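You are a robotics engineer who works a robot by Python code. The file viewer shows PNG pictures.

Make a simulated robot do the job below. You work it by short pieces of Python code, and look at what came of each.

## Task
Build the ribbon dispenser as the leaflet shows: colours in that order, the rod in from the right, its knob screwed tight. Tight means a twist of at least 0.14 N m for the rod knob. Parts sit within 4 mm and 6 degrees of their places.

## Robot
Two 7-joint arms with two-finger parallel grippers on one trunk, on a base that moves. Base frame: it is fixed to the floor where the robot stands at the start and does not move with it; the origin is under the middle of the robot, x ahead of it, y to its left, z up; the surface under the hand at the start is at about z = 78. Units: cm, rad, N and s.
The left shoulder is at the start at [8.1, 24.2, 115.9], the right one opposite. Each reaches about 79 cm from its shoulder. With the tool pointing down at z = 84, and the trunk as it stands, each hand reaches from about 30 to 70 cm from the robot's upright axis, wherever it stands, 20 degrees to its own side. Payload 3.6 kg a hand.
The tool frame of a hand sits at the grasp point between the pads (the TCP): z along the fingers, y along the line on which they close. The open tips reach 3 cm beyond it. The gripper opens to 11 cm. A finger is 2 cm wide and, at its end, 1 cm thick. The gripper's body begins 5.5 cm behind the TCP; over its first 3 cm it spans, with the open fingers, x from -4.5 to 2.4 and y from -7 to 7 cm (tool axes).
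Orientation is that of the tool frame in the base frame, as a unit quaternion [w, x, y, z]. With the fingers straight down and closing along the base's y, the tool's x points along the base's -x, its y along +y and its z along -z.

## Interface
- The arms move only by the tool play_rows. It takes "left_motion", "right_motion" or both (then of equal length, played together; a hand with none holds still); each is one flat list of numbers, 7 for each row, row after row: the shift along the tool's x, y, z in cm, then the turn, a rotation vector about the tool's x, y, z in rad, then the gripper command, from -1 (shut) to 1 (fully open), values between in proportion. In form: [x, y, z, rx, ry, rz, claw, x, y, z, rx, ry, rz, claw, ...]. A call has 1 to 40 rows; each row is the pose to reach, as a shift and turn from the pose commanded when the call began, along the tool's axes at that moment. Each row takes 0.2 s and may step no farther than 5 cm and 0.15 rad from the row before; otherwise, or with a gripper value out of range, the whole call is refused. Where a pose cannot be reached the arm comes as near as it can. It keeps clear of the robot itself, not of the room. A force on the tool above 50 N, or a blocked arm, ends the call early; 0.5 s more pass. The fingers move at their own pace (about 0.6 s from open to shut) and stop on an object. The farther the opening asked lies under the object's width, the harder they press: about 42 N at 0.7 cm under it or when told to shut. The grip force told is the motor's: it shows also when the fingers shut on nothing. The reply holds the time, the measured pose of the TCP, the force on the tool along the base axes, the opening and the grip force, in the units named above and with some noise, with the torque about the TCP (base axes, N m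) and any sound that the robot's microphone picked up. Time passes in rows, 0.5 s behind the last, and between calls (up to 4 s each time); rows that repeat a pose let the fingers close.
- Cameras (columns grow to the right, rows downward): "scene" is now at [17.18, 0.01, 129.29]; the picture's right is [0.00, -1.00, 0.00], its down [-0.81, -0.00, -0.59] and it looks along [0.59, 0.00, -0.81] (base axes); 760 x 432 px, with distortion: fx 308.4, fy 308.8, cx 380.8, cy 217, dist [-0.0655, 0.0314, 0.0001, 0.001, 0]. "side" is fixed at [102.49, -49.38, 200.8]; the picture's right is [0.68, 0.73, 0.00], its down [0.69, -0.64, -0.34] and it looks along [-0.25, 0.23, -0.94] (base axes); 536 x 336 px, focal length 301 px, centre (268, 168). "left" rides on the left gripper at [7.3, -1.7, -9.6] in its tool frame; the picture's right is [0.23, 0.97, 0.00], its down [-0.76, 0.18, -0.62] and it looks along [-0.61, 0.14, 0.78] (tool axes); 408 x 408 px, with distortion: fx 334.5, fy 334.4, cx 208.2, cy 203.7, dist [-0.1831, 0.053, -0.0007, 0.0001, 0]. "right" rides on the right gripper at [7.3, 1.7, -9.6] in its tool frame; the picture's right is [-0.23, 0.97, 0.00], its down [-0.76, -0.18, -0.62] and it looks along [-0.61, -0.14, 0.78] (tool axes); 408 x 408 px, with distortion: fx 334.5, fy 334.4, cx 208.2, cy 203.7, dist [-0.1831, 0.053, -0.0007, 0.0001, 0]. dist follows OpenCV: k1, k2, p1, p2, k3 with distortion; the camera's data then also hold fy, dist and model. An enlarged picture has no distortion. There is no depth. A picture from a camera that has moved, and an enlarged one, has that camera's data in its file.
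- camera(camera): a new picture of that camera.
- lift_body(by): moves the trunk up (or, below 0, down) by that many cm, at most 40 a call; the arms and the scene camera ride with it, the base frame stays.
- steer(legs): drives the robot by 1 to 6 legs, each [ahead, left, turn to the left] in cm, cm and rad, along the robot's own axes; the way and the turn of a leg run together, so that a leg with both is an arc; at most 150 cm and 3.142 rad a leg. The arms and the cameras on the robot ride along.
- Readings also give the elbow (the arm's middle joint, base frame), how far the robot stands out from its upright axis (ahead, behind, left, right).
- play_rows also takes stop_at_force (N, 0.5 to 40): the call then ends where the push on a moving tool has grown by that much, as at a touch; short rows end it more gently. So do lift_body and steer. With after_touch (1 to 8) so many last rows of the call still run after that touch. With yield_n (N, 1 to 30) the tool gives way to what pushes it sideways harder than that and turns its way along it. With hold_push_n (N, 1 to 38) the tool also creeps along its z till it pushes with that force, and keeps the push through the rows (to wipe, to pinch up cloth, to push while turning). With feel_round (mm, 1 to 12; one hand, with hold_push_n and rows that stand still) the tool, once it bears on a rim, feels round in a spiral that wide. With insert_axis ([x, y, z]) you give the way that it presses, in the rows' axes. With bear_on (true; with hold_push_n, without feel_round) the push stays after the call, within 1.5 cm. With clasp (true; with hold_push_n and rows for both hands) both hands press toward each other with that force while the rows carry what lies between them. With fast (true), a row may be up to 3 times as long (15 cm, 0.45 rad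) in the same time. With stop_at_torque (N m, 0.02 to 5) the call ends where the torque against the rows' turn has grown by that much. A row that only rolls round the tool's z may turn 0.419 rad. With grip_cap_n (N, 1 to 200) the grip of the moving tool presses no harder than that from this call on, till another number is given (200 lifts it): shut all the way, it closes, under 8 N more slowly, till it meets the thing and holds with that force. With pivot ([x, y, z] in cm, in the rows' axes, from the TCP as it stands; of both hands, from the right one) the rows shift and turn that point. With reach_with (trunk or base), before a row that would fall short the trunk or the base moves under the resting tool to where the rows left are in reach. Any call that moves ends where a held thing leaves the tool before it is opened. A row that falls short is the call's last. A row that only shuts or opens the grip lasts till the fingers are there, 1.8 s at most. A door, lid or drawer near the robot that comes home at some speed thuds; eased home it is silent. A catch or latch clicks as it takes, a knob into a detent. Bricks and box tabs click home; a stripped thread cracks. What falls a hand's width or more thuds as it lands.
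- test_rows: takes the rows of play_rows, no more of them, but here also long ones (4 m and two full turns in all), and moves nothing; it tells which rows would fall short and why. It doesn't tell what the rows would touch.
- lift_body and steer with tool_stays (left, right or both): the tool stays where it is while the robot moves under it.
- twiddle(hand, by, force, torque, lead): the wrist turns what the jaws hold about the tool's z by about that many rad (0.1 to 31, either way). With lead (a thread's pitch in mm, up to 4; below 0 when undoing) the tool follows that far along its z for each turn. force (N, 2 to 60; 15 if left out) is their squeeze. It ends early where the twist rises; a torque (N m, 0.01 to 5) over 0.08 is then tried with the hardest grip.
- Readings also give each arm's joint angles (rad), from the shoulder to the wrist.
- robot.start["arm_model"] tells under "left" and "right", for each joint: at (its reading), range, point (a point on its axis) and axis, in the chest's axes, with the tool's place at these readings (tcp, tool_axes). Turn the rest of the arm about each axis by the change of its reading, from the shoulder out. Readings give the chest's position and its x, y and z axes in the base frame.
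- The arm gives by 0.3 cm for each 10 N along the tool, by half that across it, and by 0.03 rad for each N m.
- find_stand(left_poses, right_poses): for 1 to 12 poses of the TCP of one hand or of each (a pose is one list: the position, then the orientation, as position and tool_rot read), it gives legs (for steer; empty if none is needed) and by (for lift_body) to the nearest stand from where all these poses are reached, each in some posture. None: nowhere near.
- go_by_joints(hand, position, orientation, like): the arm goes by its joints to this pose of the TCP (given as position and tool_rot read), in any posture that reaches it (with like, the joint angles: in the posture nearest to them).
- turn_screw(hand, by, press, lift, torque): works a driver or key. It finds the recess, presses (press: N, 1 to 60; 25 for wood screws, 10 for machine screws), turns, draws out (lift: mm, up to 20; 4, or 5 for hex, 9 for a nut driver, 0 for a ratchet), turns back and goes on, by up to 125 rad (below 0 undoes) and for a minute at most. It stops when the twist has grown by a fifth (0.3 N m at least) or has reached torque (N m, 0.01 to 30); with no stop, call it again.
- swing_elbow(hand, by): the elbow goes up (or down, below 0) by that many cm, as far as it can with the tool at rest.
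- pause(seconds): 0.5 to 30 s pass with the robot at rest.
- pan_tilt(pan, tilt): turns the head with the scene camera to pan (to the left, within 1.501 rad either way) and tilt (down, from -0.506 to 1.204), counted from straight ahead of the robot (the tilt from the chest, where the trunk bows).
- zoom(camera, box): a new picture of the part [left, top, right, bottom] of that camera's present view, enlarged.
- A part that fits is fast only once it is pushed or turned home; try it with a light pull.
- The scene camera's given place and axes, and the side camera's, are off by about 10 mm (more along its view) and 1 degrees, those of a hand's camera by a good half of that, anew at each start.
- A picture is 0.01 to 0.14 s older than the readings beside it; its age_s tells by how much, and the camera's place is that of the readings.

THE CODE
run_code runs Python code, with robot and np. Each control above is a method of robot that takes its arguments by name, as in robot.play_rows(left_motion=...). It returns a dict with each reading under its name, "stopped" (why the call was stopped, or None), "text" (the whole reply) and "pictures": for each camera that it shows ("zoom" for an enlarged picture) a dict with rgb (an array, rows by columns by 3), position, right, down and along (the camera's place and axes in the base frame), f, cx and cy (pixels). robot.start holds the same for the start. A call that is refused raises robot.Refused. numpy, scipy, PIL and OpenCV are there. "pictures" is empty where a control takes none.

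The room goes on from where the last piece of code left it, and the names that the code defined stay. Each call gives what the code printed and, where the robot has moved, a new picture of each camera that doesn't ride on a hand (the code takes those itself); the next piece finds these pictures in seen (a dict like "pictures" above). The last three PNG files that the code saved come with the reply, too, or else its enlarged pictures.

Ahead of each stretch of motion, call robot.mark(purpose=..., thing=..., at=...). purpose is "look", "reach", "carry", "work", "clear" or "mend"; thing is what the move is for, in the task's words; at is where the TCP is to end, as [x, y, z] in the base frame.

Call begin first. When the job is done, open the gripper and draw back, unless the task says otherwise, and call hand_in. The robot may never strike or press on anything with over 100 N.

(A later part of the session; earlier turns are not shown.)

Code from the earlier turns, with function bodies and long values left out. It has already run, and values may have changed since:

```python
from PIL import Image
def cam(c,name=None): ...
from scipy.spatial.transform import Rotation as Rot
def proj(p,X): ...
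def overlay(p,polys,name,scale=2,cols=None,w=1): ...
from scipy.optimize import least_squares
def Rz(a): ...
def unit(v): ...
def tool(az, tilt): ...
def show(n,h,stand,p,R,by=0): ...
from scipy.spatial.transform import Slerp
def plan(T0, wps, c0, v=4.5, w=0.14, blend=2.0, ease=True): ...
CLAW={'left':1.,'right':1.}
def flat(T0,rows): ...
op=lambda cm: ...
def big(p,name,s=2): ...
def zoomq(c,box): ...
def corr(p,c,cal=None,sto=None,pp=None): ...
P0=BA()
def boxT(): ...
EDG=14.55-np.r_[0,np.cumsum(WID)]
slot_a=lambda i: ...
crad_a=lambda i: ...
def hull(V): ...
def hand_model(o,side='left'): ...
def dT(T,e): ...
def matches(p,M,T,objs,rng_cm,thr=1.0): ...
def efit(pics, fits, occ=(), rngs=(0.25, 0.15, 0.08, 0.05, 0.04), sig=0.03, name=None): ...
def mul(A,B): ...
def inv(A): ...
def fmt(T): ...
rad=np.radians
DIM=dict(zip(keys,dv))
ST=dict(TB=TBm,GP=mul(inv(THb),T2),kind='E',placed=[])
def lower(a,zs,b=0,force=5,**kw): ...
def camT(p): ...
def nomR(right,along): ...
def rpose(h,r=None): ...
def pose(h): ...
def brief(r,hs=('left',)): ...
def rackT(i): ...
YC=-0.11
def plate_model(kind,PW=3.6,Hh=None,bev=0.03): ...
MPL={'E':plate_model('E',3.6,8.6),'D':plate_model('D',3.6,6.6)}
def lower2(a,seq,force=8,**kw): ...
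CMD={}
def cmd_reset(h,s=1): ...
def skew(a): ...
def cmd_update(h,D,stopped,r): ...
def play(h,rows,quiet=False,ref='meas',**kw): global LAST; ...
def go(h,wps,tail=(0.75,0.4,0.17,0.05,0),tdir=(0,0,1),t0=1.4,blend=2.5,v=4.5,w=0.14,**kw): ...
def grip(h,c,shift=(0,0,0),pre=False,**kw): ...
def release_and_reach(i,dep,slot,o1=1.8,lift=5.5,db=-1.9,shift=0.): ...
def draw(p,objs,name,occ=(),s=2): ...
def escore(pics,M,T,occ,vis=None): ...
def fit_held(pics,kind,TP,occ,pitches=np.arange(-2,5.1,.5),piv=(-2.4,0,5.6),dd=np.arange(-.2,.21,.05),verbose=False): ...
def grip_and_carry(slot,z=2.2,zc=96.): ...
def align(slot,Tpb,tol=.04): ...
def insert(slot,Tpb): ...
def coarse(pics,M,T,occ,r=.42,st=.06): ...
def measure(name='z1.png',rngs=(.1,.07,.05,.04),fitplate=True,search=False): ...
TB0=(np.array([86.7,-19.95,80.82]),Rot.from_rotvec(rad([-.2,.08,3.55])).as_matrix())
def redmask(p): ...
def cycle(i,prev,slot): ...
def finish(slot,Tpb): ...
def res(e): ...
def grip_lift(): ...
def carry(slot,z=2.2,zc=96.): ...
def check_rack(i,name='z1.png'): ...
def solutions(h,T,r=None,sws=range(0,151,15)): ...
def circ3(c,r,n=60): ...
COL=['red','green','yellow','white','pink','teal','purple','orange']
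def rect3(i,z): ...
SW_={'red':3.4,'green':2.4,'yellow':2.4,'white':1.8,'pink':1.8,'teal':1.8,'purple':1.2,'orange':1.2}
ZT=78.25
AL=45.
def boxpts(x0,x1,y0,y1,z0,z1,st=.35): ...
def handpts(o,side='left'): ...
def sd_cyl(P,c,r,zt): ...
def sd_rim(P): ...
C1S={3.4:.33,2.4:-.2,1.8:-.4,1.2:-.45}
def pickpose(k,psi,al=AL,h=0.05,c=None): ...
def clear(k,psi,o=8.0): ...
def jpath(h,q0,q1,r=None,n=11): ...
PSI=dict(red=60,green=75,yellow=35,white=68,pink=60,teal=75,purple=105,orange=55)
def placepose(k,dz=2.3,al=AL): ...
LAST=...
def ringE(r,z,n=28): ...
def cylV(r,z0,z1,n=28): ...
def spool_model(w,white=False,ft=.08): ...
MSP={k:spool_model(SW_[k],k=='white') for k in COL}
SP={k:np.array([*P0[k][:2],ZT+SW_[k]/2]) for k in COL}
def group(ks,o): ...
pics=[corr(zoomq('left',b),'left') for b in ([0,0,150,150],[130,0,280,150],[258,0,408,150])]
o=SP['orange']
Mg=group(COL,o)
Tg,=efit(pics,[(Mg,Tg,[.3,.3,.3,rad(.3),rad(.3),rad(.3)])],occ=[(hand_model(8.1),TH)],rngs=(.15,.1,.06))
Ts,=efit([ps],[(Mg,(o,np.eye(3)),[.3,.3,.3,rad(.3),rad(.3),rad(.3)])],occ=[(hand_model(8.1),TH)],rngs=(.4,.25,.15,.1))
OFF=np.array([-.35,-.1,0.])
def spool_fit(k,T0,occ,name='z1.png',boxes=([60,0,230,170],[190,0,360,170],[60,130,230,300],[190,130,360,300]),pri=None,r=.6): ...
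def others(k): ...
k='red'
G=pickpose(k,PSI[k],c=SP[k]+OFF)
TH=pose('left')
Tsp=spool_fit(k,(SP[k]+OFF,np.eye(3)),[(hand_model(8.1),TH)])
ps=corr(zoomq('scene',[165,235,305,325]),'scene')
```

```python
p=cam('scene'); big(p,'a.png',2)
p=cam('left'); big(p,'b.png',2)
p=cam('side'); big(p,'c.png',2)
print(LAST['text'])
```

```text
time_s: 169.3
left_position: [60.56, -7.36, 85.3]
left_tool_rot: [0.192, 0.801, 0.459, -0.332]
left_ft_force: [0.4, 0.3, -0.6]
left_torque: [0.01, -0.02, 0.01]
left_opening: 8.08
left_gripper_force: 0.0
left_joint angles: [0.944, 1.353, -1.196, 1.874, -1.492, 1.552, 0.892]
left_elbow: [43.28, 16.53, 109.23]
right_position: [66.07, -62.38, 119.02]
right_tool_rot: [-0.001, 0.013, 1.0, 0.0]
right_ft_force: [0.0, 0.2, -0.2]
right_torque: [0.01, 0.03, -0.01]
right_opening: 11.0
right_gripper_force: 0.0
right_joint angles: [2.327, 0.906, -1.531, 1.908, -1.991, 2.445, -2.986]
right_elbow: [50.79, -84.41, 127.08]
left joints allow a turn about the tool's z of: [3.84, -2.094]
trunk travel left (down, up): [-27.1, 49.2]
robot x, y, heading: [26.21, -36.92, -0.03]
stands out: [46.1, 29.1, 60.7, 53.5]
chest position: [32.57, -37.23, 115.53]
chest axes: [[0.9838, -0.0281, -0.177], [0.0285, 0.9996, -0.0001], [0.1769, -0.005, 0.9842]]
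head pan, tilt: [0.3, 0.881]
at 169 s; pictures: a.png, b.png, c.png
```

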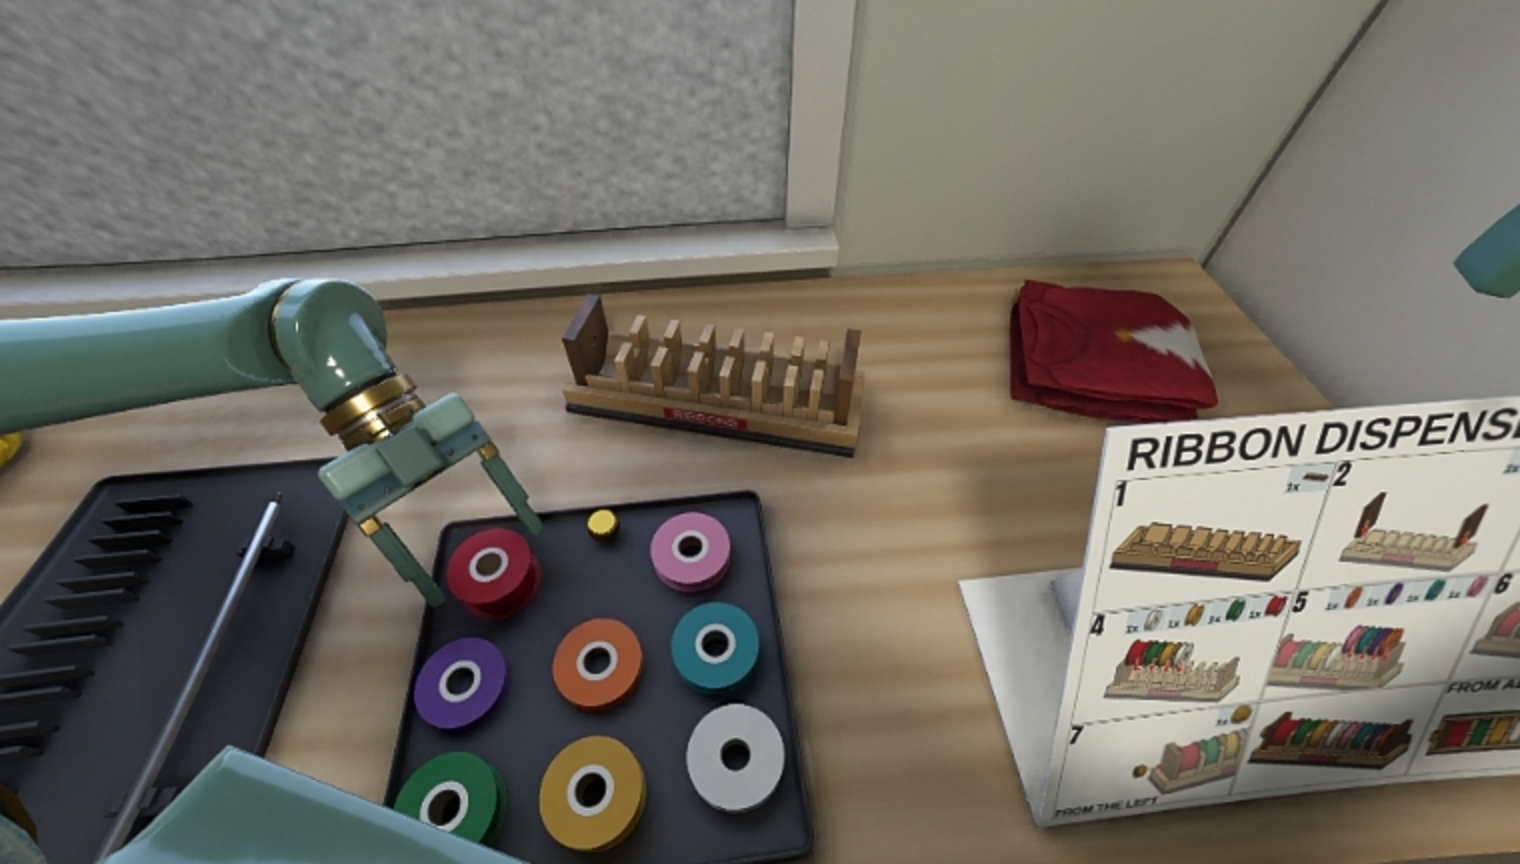

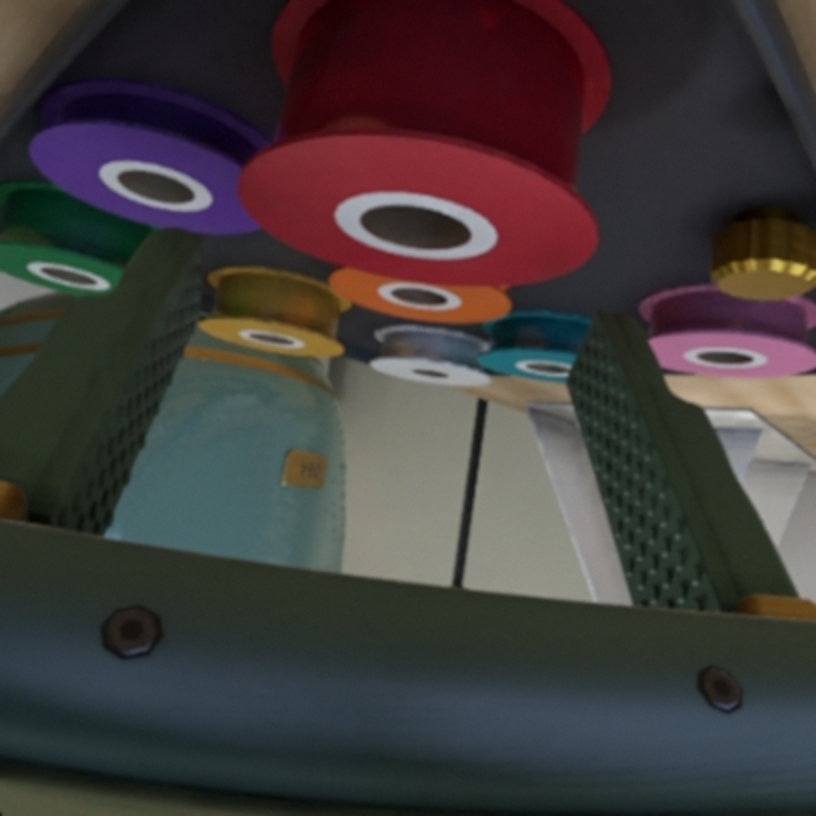

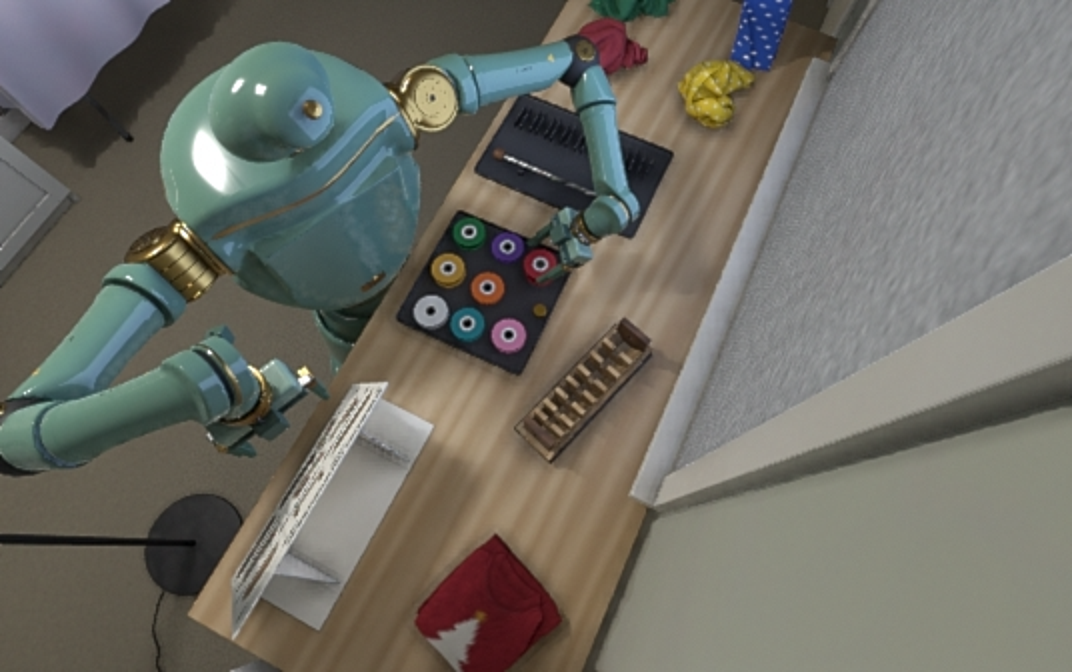

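```python
def pick_target(k,Tm,psi=None,h=0.05):
    p,R=pickpose(k,PSI[k] if psi is None else psi,h=h,c=Tm[0]); p=p+[0,0,Tm[0][2]-SP[k][2]]-R@[0,YC,0]; return p,R
def descend(k,Tm,psi=None,over=.2):
    p,R=pick_target(k,Tm,psi,h=0); T0=CMD['left']; c=CLAW['left']
    H=T0[0][2]-p[2]; zs=list(np.linspace(H,.6,max(2,int(np.ceil((H-.6)/.48))+1))[1:])+[.35,.2,.1,0,-.1,-over]
    rows=[]
    for i,z in enumerate(zs):
        s=min(1,(i+1)/3); rows.append((np.array([*(T0[0][:2]*(1-s)+p[:2]*s),p[2]+z]),Slerp([0,1],Rot.from_matrix([T0[1],R]))(s).as_matrix(),c))
    robot.mark(purpose='reach',thing=k+' spool',at=[float(x) for x in p])
    r=play('left',rows,ref='cmd',stop_at_force=2.5); print('stopped:',r['stopped'],'| target',np.round(p,2),'now',np.round(CMD['left'][0],2)); return r
print(YC, np.round(pick_target('red',Tsp)[0],2))
r=descend('red',Tsp)
big(cam('left'),'b.png',2)
big(zoomq('scene',[190,230,310,320]),'a.png',1)
```

```text
-0.11 [60.4  -7.39 81.32]
left t 172.7 p [60.59 -7.29 81.2 ] F [-1.6, -0.1, 1.6] T [-0.01, 0.07, 0.02] open 8.09 g 0.7 elb [44.13, 15.96, 107.44] q [ 0.88  1.29 -1.23  1.8  -1.51  1.48  0.86]
  >> ["stopped in row 14 (left hand): the force on the tool changed by as much as was asked; the commanded pose now lies on the row's line, as far along as the tool got"]
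stopped: stopped in row 14 (left hand): the force on the tool changed by as much as was asked; the commanded pose now lies on the row's line, as far along as the tool got | target [60.4  -7.39 81.27] now [60.45 -7.39 81.24]
at 173 s; pictures: scene, side, b.png, a.png
```

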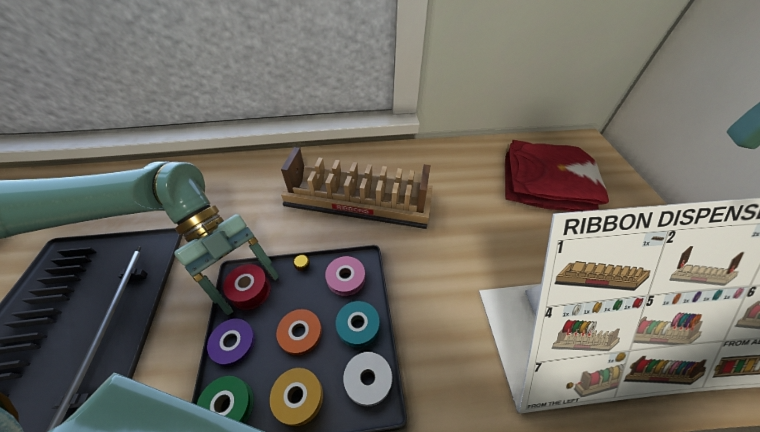

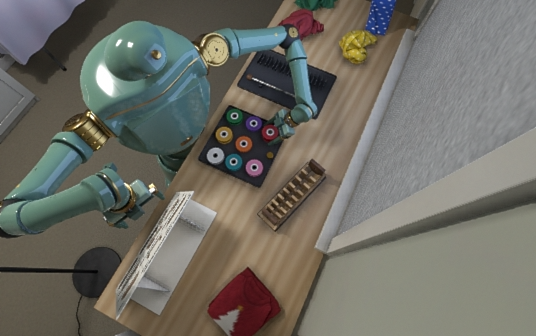

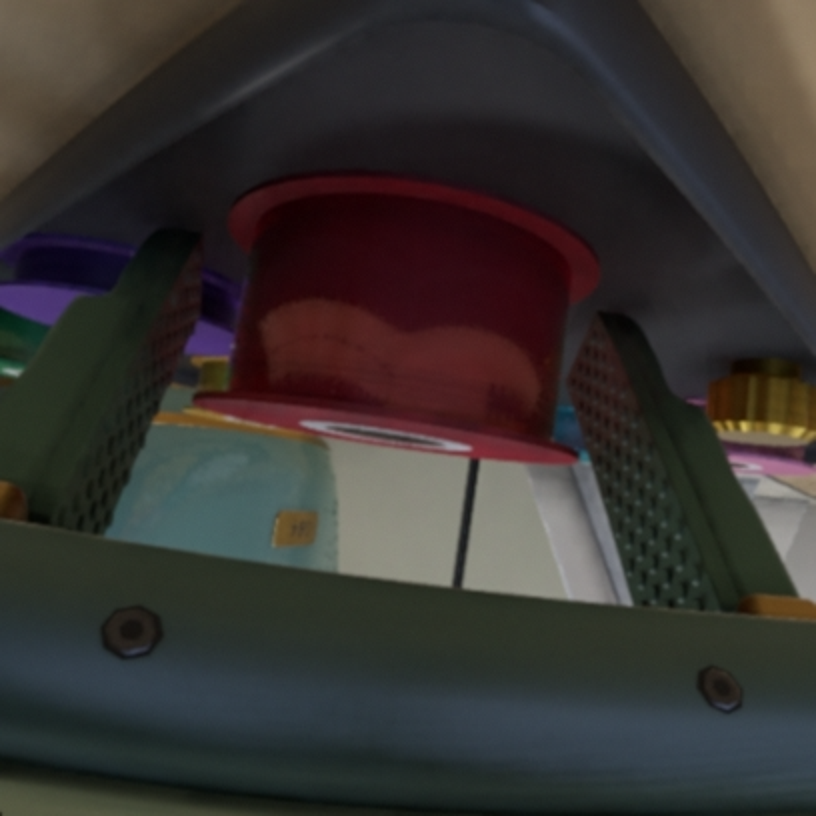

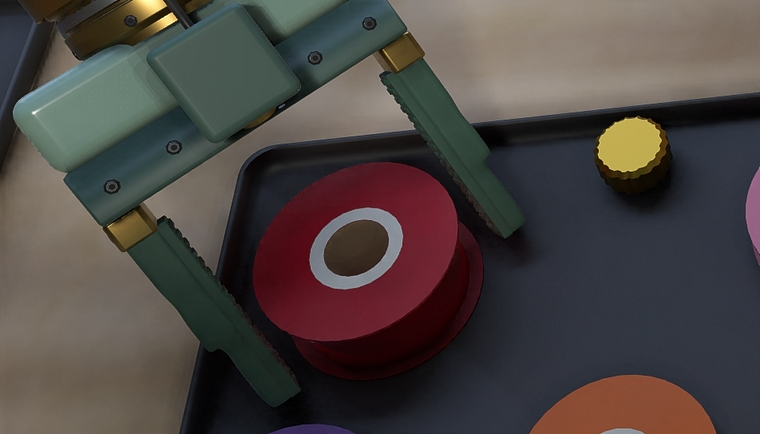

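```python
H_=pose('left')
BX=([90,70,220,200],[190,70,320,200],[90,130,220,260],[190,130,320,260])
T1=spool_fit('red',Tsp,[(hand_model(8.1),H_)],name=None,boxes=BX,r=.3)
print('in hand',fmt(mul(inv(H_),T1)))
Tn=pickpose('red',60); print('nominal',fmt(mul(inv(Tn),(SP['red'],np.eye(3)))))
r=grip('left',op(6.2))
H_=pose('left')
T1=spool_fit('red',T1,[(hand_model(7.0),H_)],name='z1.png',boxes=BX,r=.3,pri=[.3,.3,.2,rad(2),rad(2),1e-4])
GS=mul(inv(H_),T1); print('in hand',fmt(GS), 'axis',GS[1][:,2])
```

```text
coarse [847.41   0.1   -0.06]
 fit 0 n 194 med 0.009 shift [-0.07 -0.13 -0.04] rot [-0.02 -0.06  0.  ]
in hand [-0.01 -0.06  1.78] rot [-128.89  -73.81   53.44]
nominal [0.07 0.   1.65] rot [-128.75  -74.33   53.33]
left t 173.3 p [60.57 -7.31 81.21] F [1.7, -0.2, 2.5] T [0.04, 0.01, -0.01] open 6.43 g 11.0 elb [44.13, 15.96, 107.44] q [ 0.88  1.29 -1.23  1.8  -1.51  1.48  0.86]
 coarse [864.75   0.02   0.02]
 fit 0 n 184 med 0.010 shift [-0.04 -0.06 -0.02] rot [ 0.09  0.01 -0.  ]
in hand [-0.03 -0.02  1.82] rot [-128.84  -73.78   53.52] axis [-0.71  0.   -0.7 ]
at 173 s; pictures: scene, side, z1.png
```

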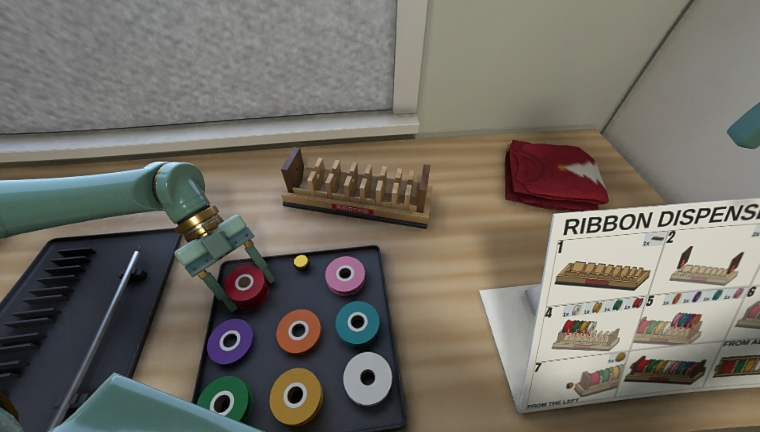

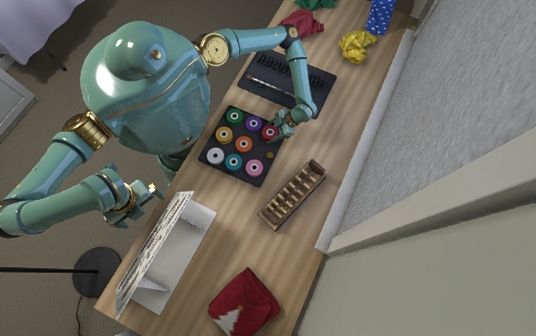

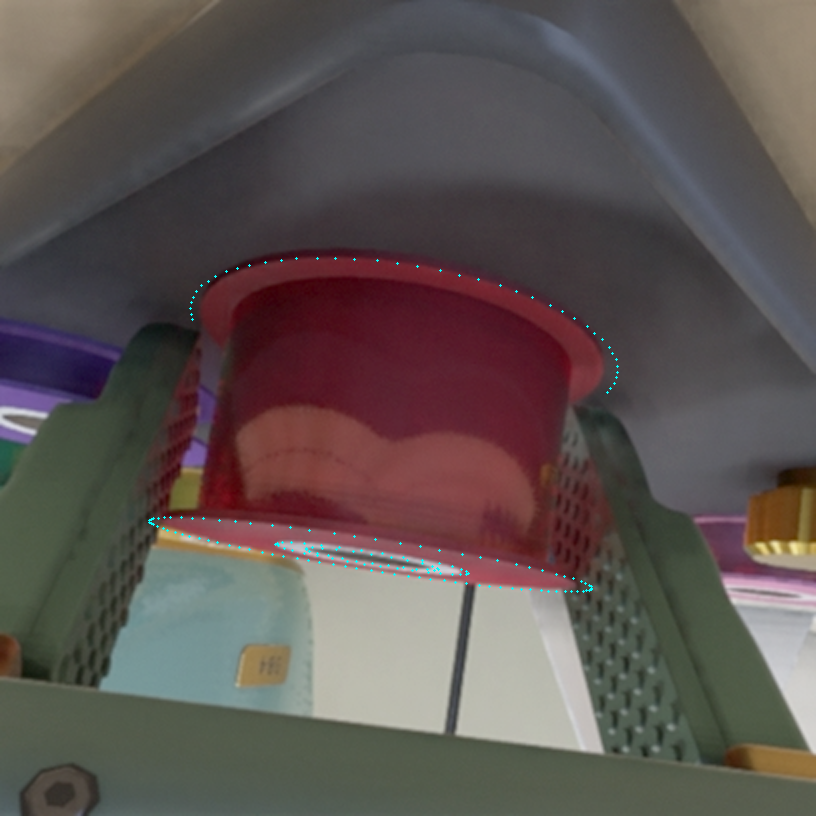

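```python
big(zoomq('left',[90,100,190,240]),'a.png',2)
big(zoomq('left',[230,110,330,250]),'b.png',2)
big(zoomq('scene',[205,255,285,320]),'c.png',1)
print(LAST['left_opening'], cam('left')['position'])
print(MSP['red'].keys(), MSP['red']['E'].shape)
E=MSP['red']['E']; print(np.unique(np.round(np.c_[np.hypot(E[:,0,0],E[:,0,1]),E[:,0,2]],3),axis=0))
```

```text
6.43 [64.99  3.77 82.85]
dict_keys(['H', 'E', '_S']) (112, 2, 3)
[[ 1.12 -1.7 ]
 [ 1.12  1.7 ]
 [ 1.59 -1.7 ]
 [ 1.59  1.7 ]
 [ 3.51 -1.7 ]
 [ 3.51  1.7 ]]
at 173 s; pictures: a.png, b.png, c.png
```

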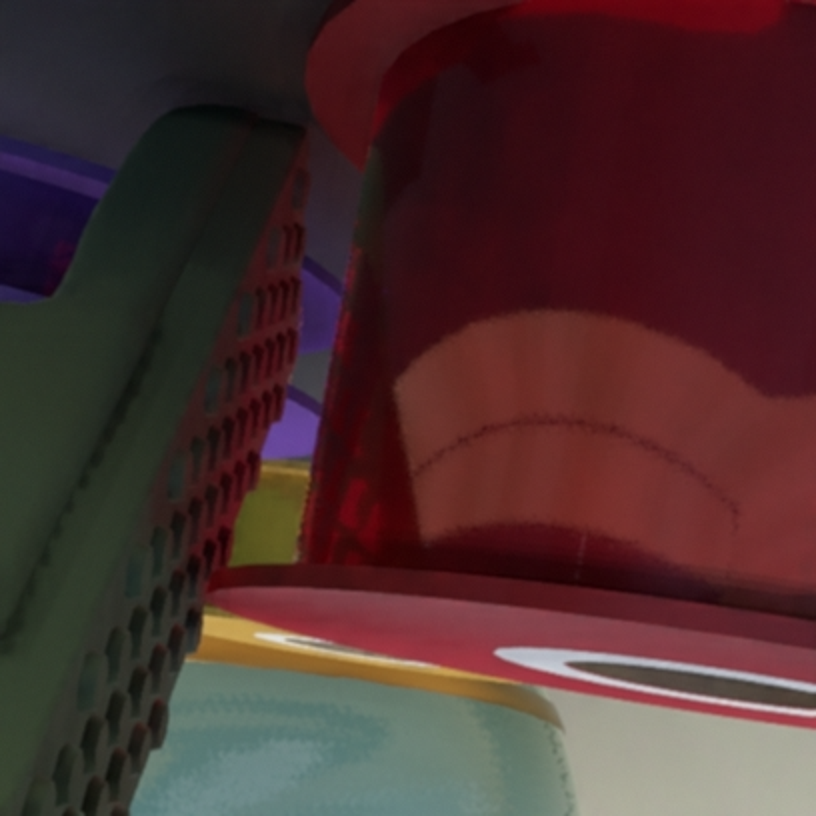

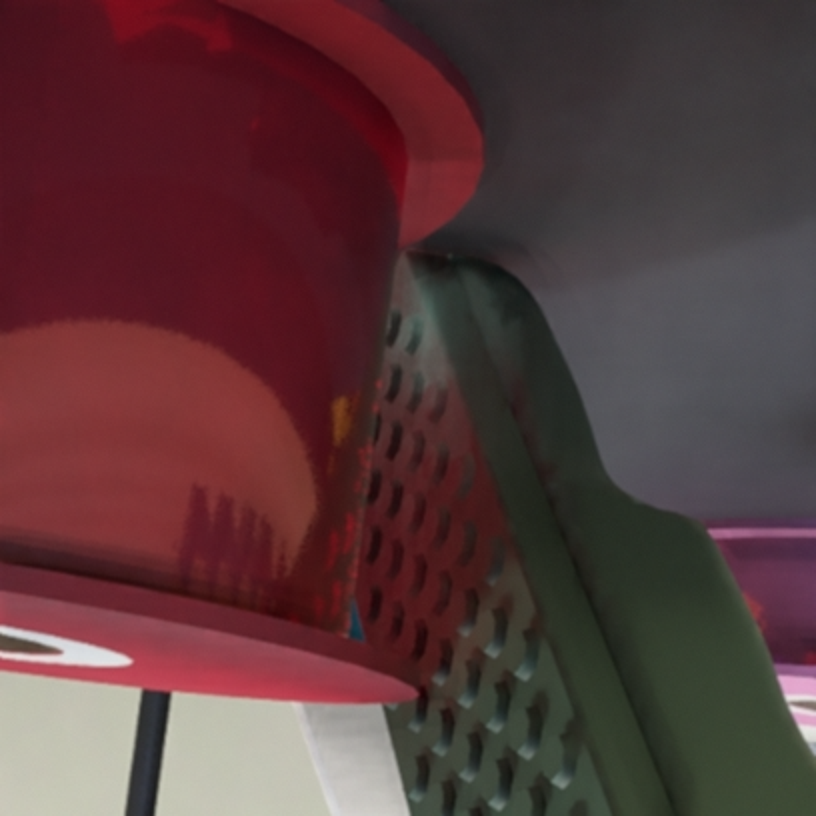

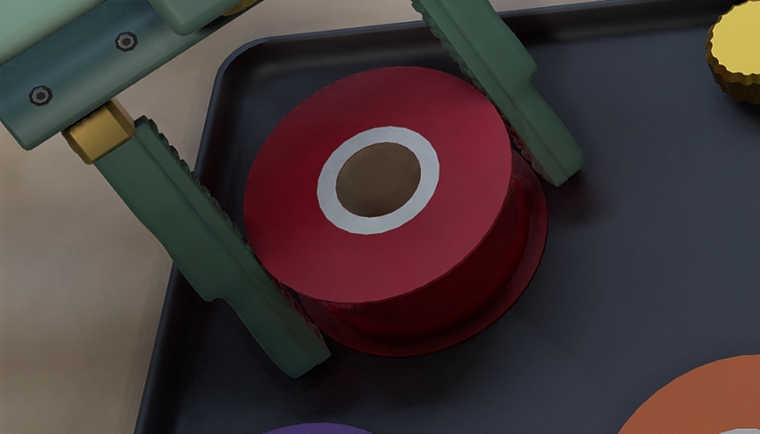

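```python
def mk_spool(D,W,rc=1.12,rw=1.59,ft=.12):
    E=[]
    for s in (1,-1):
        for r_ in (rc,rw,D/2): E+=ringE(r_,s*W/2)
    H=[hull(cylV(D/2-.02,W/2-ft,W/2-.01)),hull(cylV(D/2-.02,-W/2+.01,-W/2+ft)),hull(cylV(D/2-.5,-W/2+.01,W/2-.01))]
    return dict(H=H,E=np.array(E))
def sp_free(pics,T,D,W,occ,zfix=None,rngs=(.4,.25,.15,.08,.05,.04),pW=.5,pz=.05,rot=rad(.5),pD=.5,pxy=.6):
    x=np.array([0,0,0,0,0,D,W,1.12,1.59]); x0=x.copy(); pri=np.array([pxy,pxy,pz,rot,rot,pD,pW,.2,.2])
    def TT(x): return dT(T,np.array([x[0],x[1],x[2]+(x[6]-W)/2,x[3],x[4],0]))
    for rg in rngs:
        M=mk_spool(*x[5:]); Tc=TT(x); ms=[(p,matches(p,M,Tc,[(M,Tc)]+list(occ),rg)) for p in pics]; ms=[(p,m) for p,m in ms if m is not None and len(m['X'])]; xc=x.copy()
        def res(x):
            out=[(x-x0)/pri*2]; Tx=TT(x)
            for p,m in ms:
                X=m['X'].copy(); rr=np.hypot(X[:,0],X[:,1]); sc=np.where(rr>2.4,x[5]/xc[5],np.where(rr>(xc[7]+xc[8])/2,x[8]/xc[8],x[7]/xc[7])); X[:,:2]*=sc[:,None]; X[:,2]*=x[6]/xc[6]
                out.append(((proj(p,X@Tx[1].T+Tx[0])-m['uv'])*m['n']).sum(1)/m['ppc']/.03*m['w'])
            return np.concatenate(out)
        s=least_squares(res,x,loss='cauchy',f_scale=max(1,rg/.09),x_scale=pri); x=s.x
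    print(' n',len(s.fun)-9,'med %.3f'%(np.median(np.abs(s.fun[9:]))*.03),'shift',np.round(x[:3],2),'rot',np.round(np.degrees(x[3:5]),1),'D %.3f W %.3f rc %.3f rw %.3f'%tuple(x[5:]))
    return TT(x),mk_spool(*x[5:]),x
sc0=corr(cam('scene'),'scene')
ims=[]; FR={}
for k_ in COL:
    u,v=proj(sc0,SP[k_])[0]; pz_=corr(zoomq('scene',[max(0,u-60),min(v-36,360),u+60,min(v+36,432)]),'scene')
    print(k_,end=''); 
    try:
        Tf,Mf,x=sp_free([pz_],(SP[k_],np.eye(3)),6.8,SW_[k_],[(hand_model(6.5),H_)] if k_=='red' else [],pW=.02)
        FR[k_]=(Tf,x); draw(pz_,[(Mf,Tf)],'tmp_.png',s=1); ims.append(np.array(Image.open('tmp_.png'))[:,150:570])
    except Exception as e: print(e)
h=min(i.shape[0] for i in ims); ims=[i[:h] for i in ims]
Image.fromarray(np.vstack([np.hstack(ims[:4]),np.hstack(ims[4:8])])).save('a.png')
pics=[corr(zoomq('left',b),'left') for b in BX]
Tf,Mf,x=sp_free(pics,T1,6.55,3.4,[(hand_model(6.5),H_)],pz=.5,pD=.005,pxy=1.0)
draw(corr(zoomq('left',[50,0,370,320]),'left'),[(Mf,Tf)],'z1.png',occ=[(hand_model(6.5),H_)]); print(fmt(mul(inv(H_),Tf)))
```

```text
red n 196 med 0.009 shift [-0.26 -0.29 -0.  ] rot [ 5.8 -2.9] D 6.385 W 4.166 rc 1.012 rw 1.460
green n 187 med 0.004 shift [-0.07 -0.    0.  ] rot [-0.   0.2] D 6.998 W 2.461 rc 1.107 rw 1.598
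yellow n 235 med 0.003 shift [-0.07 -0.01 -0.  ] rot [0.2 0.1] D 6.995 W 2.399 rc 1.099 rw 1.597
white n 164 med 0.014 shift [ 0.01 -0.01  0.  ] rot [ 1.9 -6.8] D 6.936 W 1.800 rc 1.083 rw 1.590
pink n 239 med 0.003 shift [-0.03 -0.04 -0.  ] rot [0.1 0.2] D 6.993 W 1.730 rc 1.094 rw 1.594
teal n 235 med 0.004 shift [-0.05 -0.02 -0.  ] rot [ 0.1 -0.1] D 6.987 W 1.797 rc 1.099 rw 1.595
purple n 237 med 0.004 shift [-0.06 -0.01  0.  ] rot [0.1 0.1] D 7.001 W 1.202 rc 1.105 rw 1.597
orange n 117 med 0.005 shift [0.26 0.38 0.  ] rot [0.1 0.1] D 7.167 W 0.003 rc 1.120 rw 1.590
 n 198 med 0.011 shift [-0.01 -0.   -0.18] rot [ 1.5 -0.6] D 6.550 W 3.584 rc 1.772 rw 1.605
[ 0.03 -0.02  1.88] rot [-127.57  -72.89   54.9 ]
at 173 s; pictures: tmp_.png, a.png, z1.png
```

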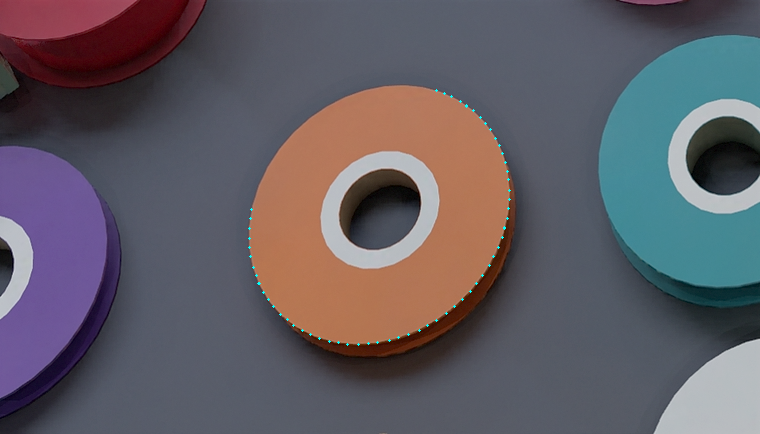

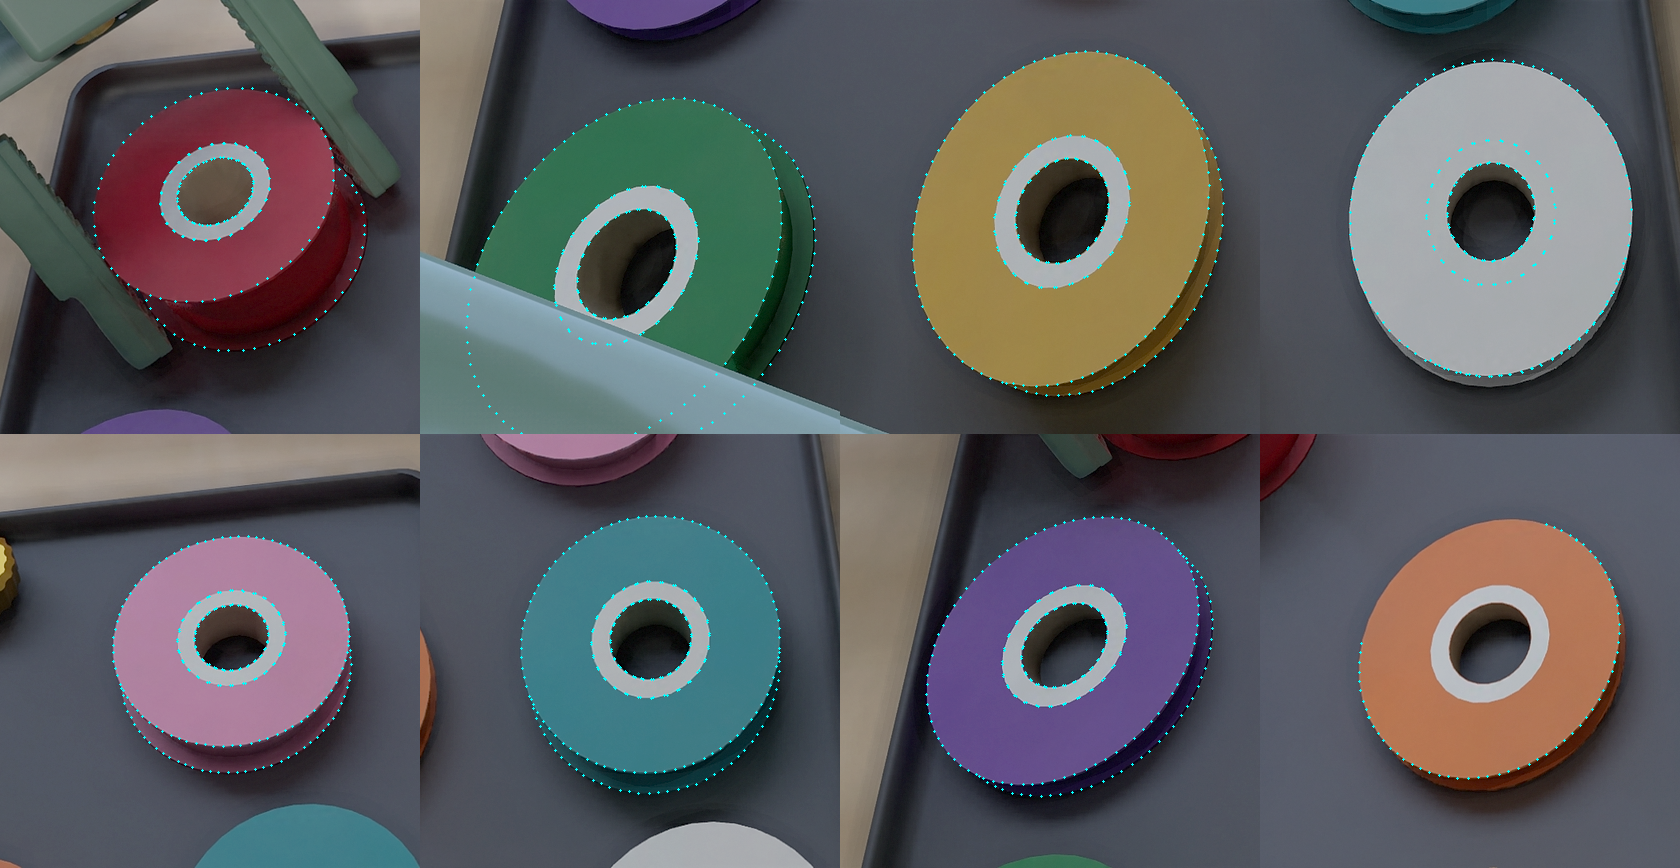

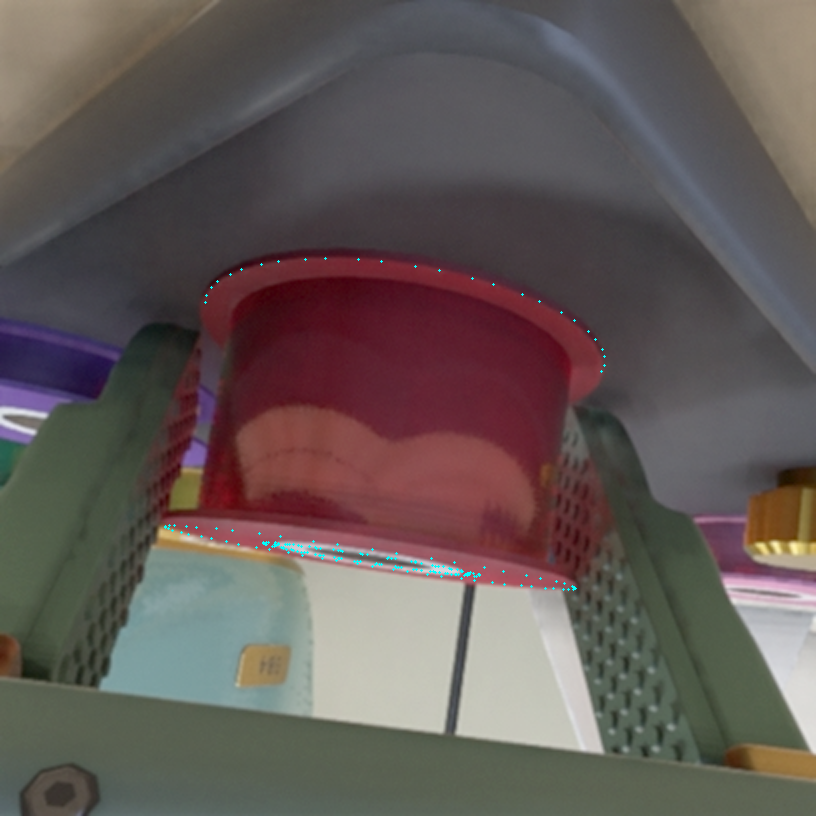

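```python
r=robot.camera(camera='left'); print(r['text'][:600]); big(r['pictures']['left'],'b.png',2)
p=corr(r['pictures']['left'],'left'); H_=pose('left')
for o in (6.43,7.0,8.1):
    print(o,[np.round(proj(p,H_[0]+H_[1]@[1,s*o/2+YC,3.05])[0]*2+1) for s in (-1,1)])
```

```text
taken
6.43 [array([246., 238.]), array([564., 302.])]
7.0 [array([231., 235.]), array([577., 305.])]
8.1 [array([202., 230.]), array([602., 310.])]
at 173 s; pictures: b.png
```

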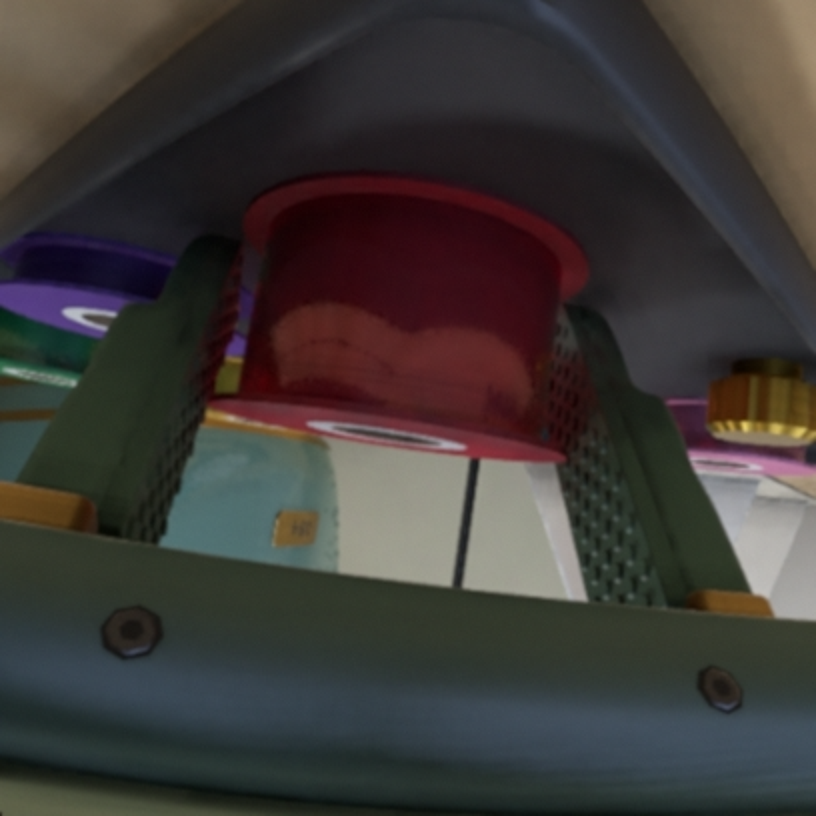

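```python
print(DIM)
print(MPL['D']['E'].min((0,1)),MPL['D']['E'].max((0,1)),MPL['E']['E'].min((0,1)),MPL['E']['E'].max((0,1)))
def rollpath(R0,R1,sign,n=6):
    z0,z1=R0[:,2],R1[:,2]; ax=np.cross(z0,z1); an=np.arctan2(np.linalg.norm(ax),z0@z1); ax=ax/max(np.linalg.norm(ax),1e-9)
    Rs_=Rot.from_rotvec(ax*an).as_matrix()@R0; tw=Rot.from_matrix(Rs_.T@R1).as_rotvec()[2]
    if tw*sign<0: tw+=sign*2*np.pi
    return (lambda s,s2=None: Rot.from_rotvec(ax*an*(s if s2 is None else s2)).as_matrix()@R0@Rz(tw*s)),tw,an
for k_ in COL:
    Tp_=pickpose(k_,PSI[k_]); Tq_=placepose(k_,7.6); _,tw,an=rollpath(Tp_[1],Tq_[1],1); print(k_,np.round(Tp_[0],1),np.round(Tq_[0],1),round(tw,2),round(an,2))
    show(' pick',  'left',LAST['robot x, y, heading'],*Tp_); show(' place','left',LAST['robot x, y, heading'],*Tq_)
```

```text
{'BL': np.float64(15.702903485687445), 'BW': np.float64(4.571047363335465), 'BI': np.float64(3.6487810503723677), 'ZF': np.float64(-2.095936658911506), 'ZH': np.float64(1.484312635839587), 'BO': np.float64(3.588906486996185), 'BF': np.float64(1.0503671295953605), 'ZV': np.float64(-0.7394232514640038), 'BN': np.float64(3.2797284397512367)}
[-3.57 -0.47  0.03] [3.57 0.47 6.57] [-3.57 -0.67  0.03] [3.57 0.67 8.57]
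red [60.9 -7.  81.2] [85.9 -7.5 92.6] 2.72 0.41
 pick          | m0.46 d43 sw105 q[ 0.3  1.  -0.4  1.8  2.4 -1.9 -1.1] | m0.75 d43 sw75 q[ 1.1  1.3 -1.5  1.8 -1.4  1.4  0.8]
 place         | m0.52 d54 sw135 q[ 1.   0.7 -0.4  1.1  2.3 -2.   2.5] | m1.05 d54 sw90 q[ 1.5  0.9 -1.5  1.1 -1.3  1.5 -1.9]
green [ 43.8 -12.3  81.2] [ 86.2 -11.3  93.1] 2.91 0.23
 pick          | m0.14 d28 sw30 q[-0.8  1.9 -0.3  2.4  2.4 -0.3 -2. ] | m0.14 d28 sw15 q[-0.9  2.1 -0.3  2.4  0.3  0.2 -0.1]
 place         | m0.53 d53 sw120 q[ 1.1  0.8 -0.8  1.2  2.3 -1.8  2.4] | m1.13 d53 sw105 q[ 1.3  0.8 -1.1  1.2 -1.6  1.6 -1.8]
yellow [ 48.5 -22.2  81.2] [ 86.4 -15.1  93.2] 2.39 0.71
 pick          | m0.31 d32 sw75 q[ 1.5  1.  -2.1  2.2  2.1 -1.1 -1.3] | m0.31 d32 sw75 q[ 1.5  1.  -2.1  2.2 -1.6  1.1  1.3]
 place         | m0.53 d53 sw120 q[ 1.2  0.7 -0.8  1.2  2.3 -1.7  2.5] | m1.18 d53 sw105 q[ 1.3  0.8 -1.1  1.2 -1.6  1.5 -1.7]
white [ 52.7 -30.4  81.2] [ 86.6 -18.3  93.4] 2.82 0.31
 pick          | m0.27 d31 sw75 q[ 1.5  0.8 -2.1  2.2  1.6 -0.5 -0.6] | m0.27 d31 sw75 q[ 1.5  0.8 -2.1  2.2 -1.8  0.5  2.3]
 place         | m0.49 d52 sw120 q[ 1.2  0.7 -0.8  1.2  2.2 -1.6  2.5] | m1.15 d52 sw105 q[ 1.3  0.7 -1.2  1.2 -1.6  1.4 -1.6]
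pink [ 68.2 -21.9  81.2] [ 86.8 -21.5  93.4] 2.72 0.41
 pick          | m0.66 d45 sw135 q[ 0.6  0.6 -0.5  1.6  2.2 -2.1 -0.7] | m0.87 d45 sw90 q[ 1.2  0.9 -1.5  1.6 -1.5  1.3  1.2]
 place         | m0.52 d52 sw105 q[ 1.4  0.7 -1.2  1.3  2.3 -1.4  2.4] | m1.10 d52 sw105 q[ 1.4  0.7 -1.2  1.3 -1.6  1.4 -1.5]
teal [ 59.9 -26.5  81.2] [ 87.  -24.7  93.4] 2.91 0.23
 pick          | m0.43 d35 sw75 q[ 1.5  0.9 -2.   2.1  2.  -0.6 -0.9] | m0.43 d35 sw75 q[ 1.5  0.9 -2.   2.1 -1.5  0.6  1.9]
 place         | m0.54 d52 sw105 q[ 1.4  0.6 -1.2  1.3  2.3 -1.3  2.5] | m1.04 d52 sw105 q[ 1.4  0.6 -1.2  1.3 -1.6  1.3 -1.4]
purple [51.  -7.9 81.2] [ 87.2 -27.3  93.5] 3.28 0.14
 pick          | m0.24 d30 sw0 q[-0.9  2.2 -0.4  2.3 -1.7 -0.7  2.7] | m0.24 d30 sw0 q[-0.9  2.2 -0.4  2.3  1.1  0.7 -0.7]
 place         | m0.51 d52 sw105 q[ 1.4  0.6 -1.3  1.3  2.3 -1.3  2.5] | m1.00 d52 sw90 q[ 1.6  0.6 -1.6  1.3 -1.3  1.1 -1.4]
orange [ 56.9 -18.   81.2] [ 87.3 -29.9  93.5] 2.66 0.47
 pick          | m0.49 d37 sw75 q[ 1.4  1.1 -1.9  2.   2.3 -1.1 -1.3] | m0.49 d37 sw75 q[ 1.4  1.1 -1.9  2.  -1.4  1.1  1.2]
 place         | m0.48 d52 sw105 q[ 1.4  0.5 -1.3  1.2  2.2 -1.3  2.5] | m0.96 d52 sw90 q[ 1.6  0.6 -1.6  1.2 -1.3  1.1 -1.4]
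at 173 s; pictures: none, as the robot has not moved
```

```python
ST['sp']=[]   # placed spools
def sd_cub(P,lo,hi):
    d=np.maximum(np.array(lo)-P,P-np.array(hi)); return np.linalg.norm(np.maximum(d,0),axis=1)+np.minimum(d.max(1),0)
def sd_asm(P,TB=None):
    TB=TB or TB0; Q=(P-TB[0])@TB[1]; d=sd_cub(Q,[-4.6,-15.7,-3],[4.6,15.7,1.5])
    for i in range(9):
        e=i in (0,8); d=np.minimum(d,sd_cub(Q,[-3.6,slot_a(i)-(.7 if e else .5),-2],[3.6,slot_a(i)+(.7 if e else .5),6.5 if e else 4.5]))
    for k in ST['sp']:
        a=np.abs(Q[:,1]-crad_a(COL.index(k)))-SW_[k]/2; r_=np.hypot(Q[:,0],Q[:,2]-3.1)-3.5; d=np.minimum(d,np.hypot(np.maximum(a,0),np.maximum(r_,0))+np.minimum(np.maximum(a,r_),0))
    return d
def path_clear(rows,k,Gs=None,skip=0):
    out=[]
    for p,R,c in rows[skip:]:
        P=handpts((c+1)*5.5)
        if Gs is not None: P=np.vstack([P,cylV(3.5,-SW_[k]/2,SW_[k]/2)@Gs[1].T+Gs[0]])
        P=P@R.T+p; d={'asm':sd_asm(P).min(),'rim':sd_rim(P).min(),'table':P[:,2].min()-ZT,'knob':sd_cyl(P,P0['knob'],1.45,79.9).min()}
        for j in COL[COL.index(k)+1:]: d[j]=sd_cyl(P,P0[j],3.5,ZT+SW_[j]).min()
        j=min(d,key=d.get); out.append('%s%.1f'%(j[:3],d[j]))
    return ' '.join(out)
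def sp_hand(k,dz,da=0,db=0,TB=None,Gs=None):
    # hand pose that puts the held spool (axis along box a) dz above its seat
    TB=TB or ST['TBs']; Gs=Gs or ST['GS']; ax=Gs[1][:,2]; yy=np.array([0,1.,0]); yy=unit(yy-ax*(ax@yy))
    A=np.stack([yy,ax,np.cross(yy,ax)],1)      # hand y -> box -b ; spool axis -> box +a
    y0=tool(-86.45,45)[:,1]; a0=tool(-86.45,45)@ax; sb=np.sign(y0@TB[1][:,0]); sa=np.sign(a0@TB[1][:,1])
    B=np.stack([sb*TB[1][:,0],sa*TB[1][:,1],np.cross(sb*TB[1][:,0],sa*TB[1][:,1])],1); R=B@A.T
    return TB[0]+TB[1]@[db,crad_a(COL.index(k))+da,3.1+dz]-R@Gs[0],R
def carry_rows(k,dz,lift=4.0):
    T0=CMD['left']; c=CLAW['left']; pe,Re=sp_hand(k,dz); fR,tw,an=rollpath(T0[1],Re,1); p1=T0[0]+[0,0,lift]; wps=[(p1,T0[1],c)]; pe2=pe+[0,0,1.0]
    for s in np.linspace(0,1,7)[1:]:
        p=p1+(pe2-p1)*s; p[2]=p1[2]+(pe2[2]-p1[2])*(1-(1-s)**2.2); wps.append((p,fR(s),c))
    rows=[(T0[0]+[0,0,.25],T0[1],c),(T0[0]+[0,0,.9],T0[1],c)]
    rows+=plan((rows[-1][0],T0[1]),wps,c,v=3.5,w=.145,blend=3.0)+[(pe+[0,0,z],Re,c) for z in (.5,.2,.05,0)]
    return rows
def check(rows,h='left'):
    tx=robot.test_rows(**{h+'_motion':flat(CMD[h],rows if len(rows)<=40 else rows[1::2])})['text']; print(len(rows),tx[:400]); return 'every row' in tx
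ST['TBs']=ST['TB']; ST['GS']=(np.array([0.0,-0.06,1.78]),GS[1])
rows=carry_rows('red',7.8); print(path_clear(rows,'red',ST['GS']))
if check(rows):
    robot.mark(purpose='carry',thing='red spool',at=[float(x) for x in sp_hand('red',3.1)[0]])
    r=play('left',rows,ref='cmd'); big(cam('left'),'b.png',2)
```

```text
tab0.3 tab0.9 pur2.0 pur4.3 tab4.9 rim5.3 rim5.5 rim5.5 rim5.8 rim6.5 rim7.0 asm7.6 asm6.5 asm5.4 asm4.3 asm3.0 asm2.2 asm1.6 asm2.0 asm2.0 asm2.0 asm2.0 asm2.0 asm2.0 asm1.5 asm1.2 asm1.1 asm1.0
28 every row is in reach
left t 179.1 p [86.07 -7.54 93.04] F [0.4, 0.3, -0.6] T [0.04, -0.01, 0.01] open 6.42 g 11.0 elb [56.49, 8.31, 107.03] q [ 1.31  0.86 -1.07  1.09 -1.64  1.69 -1.9 ]
at 179 s; pictures: scene, side, b.png
```

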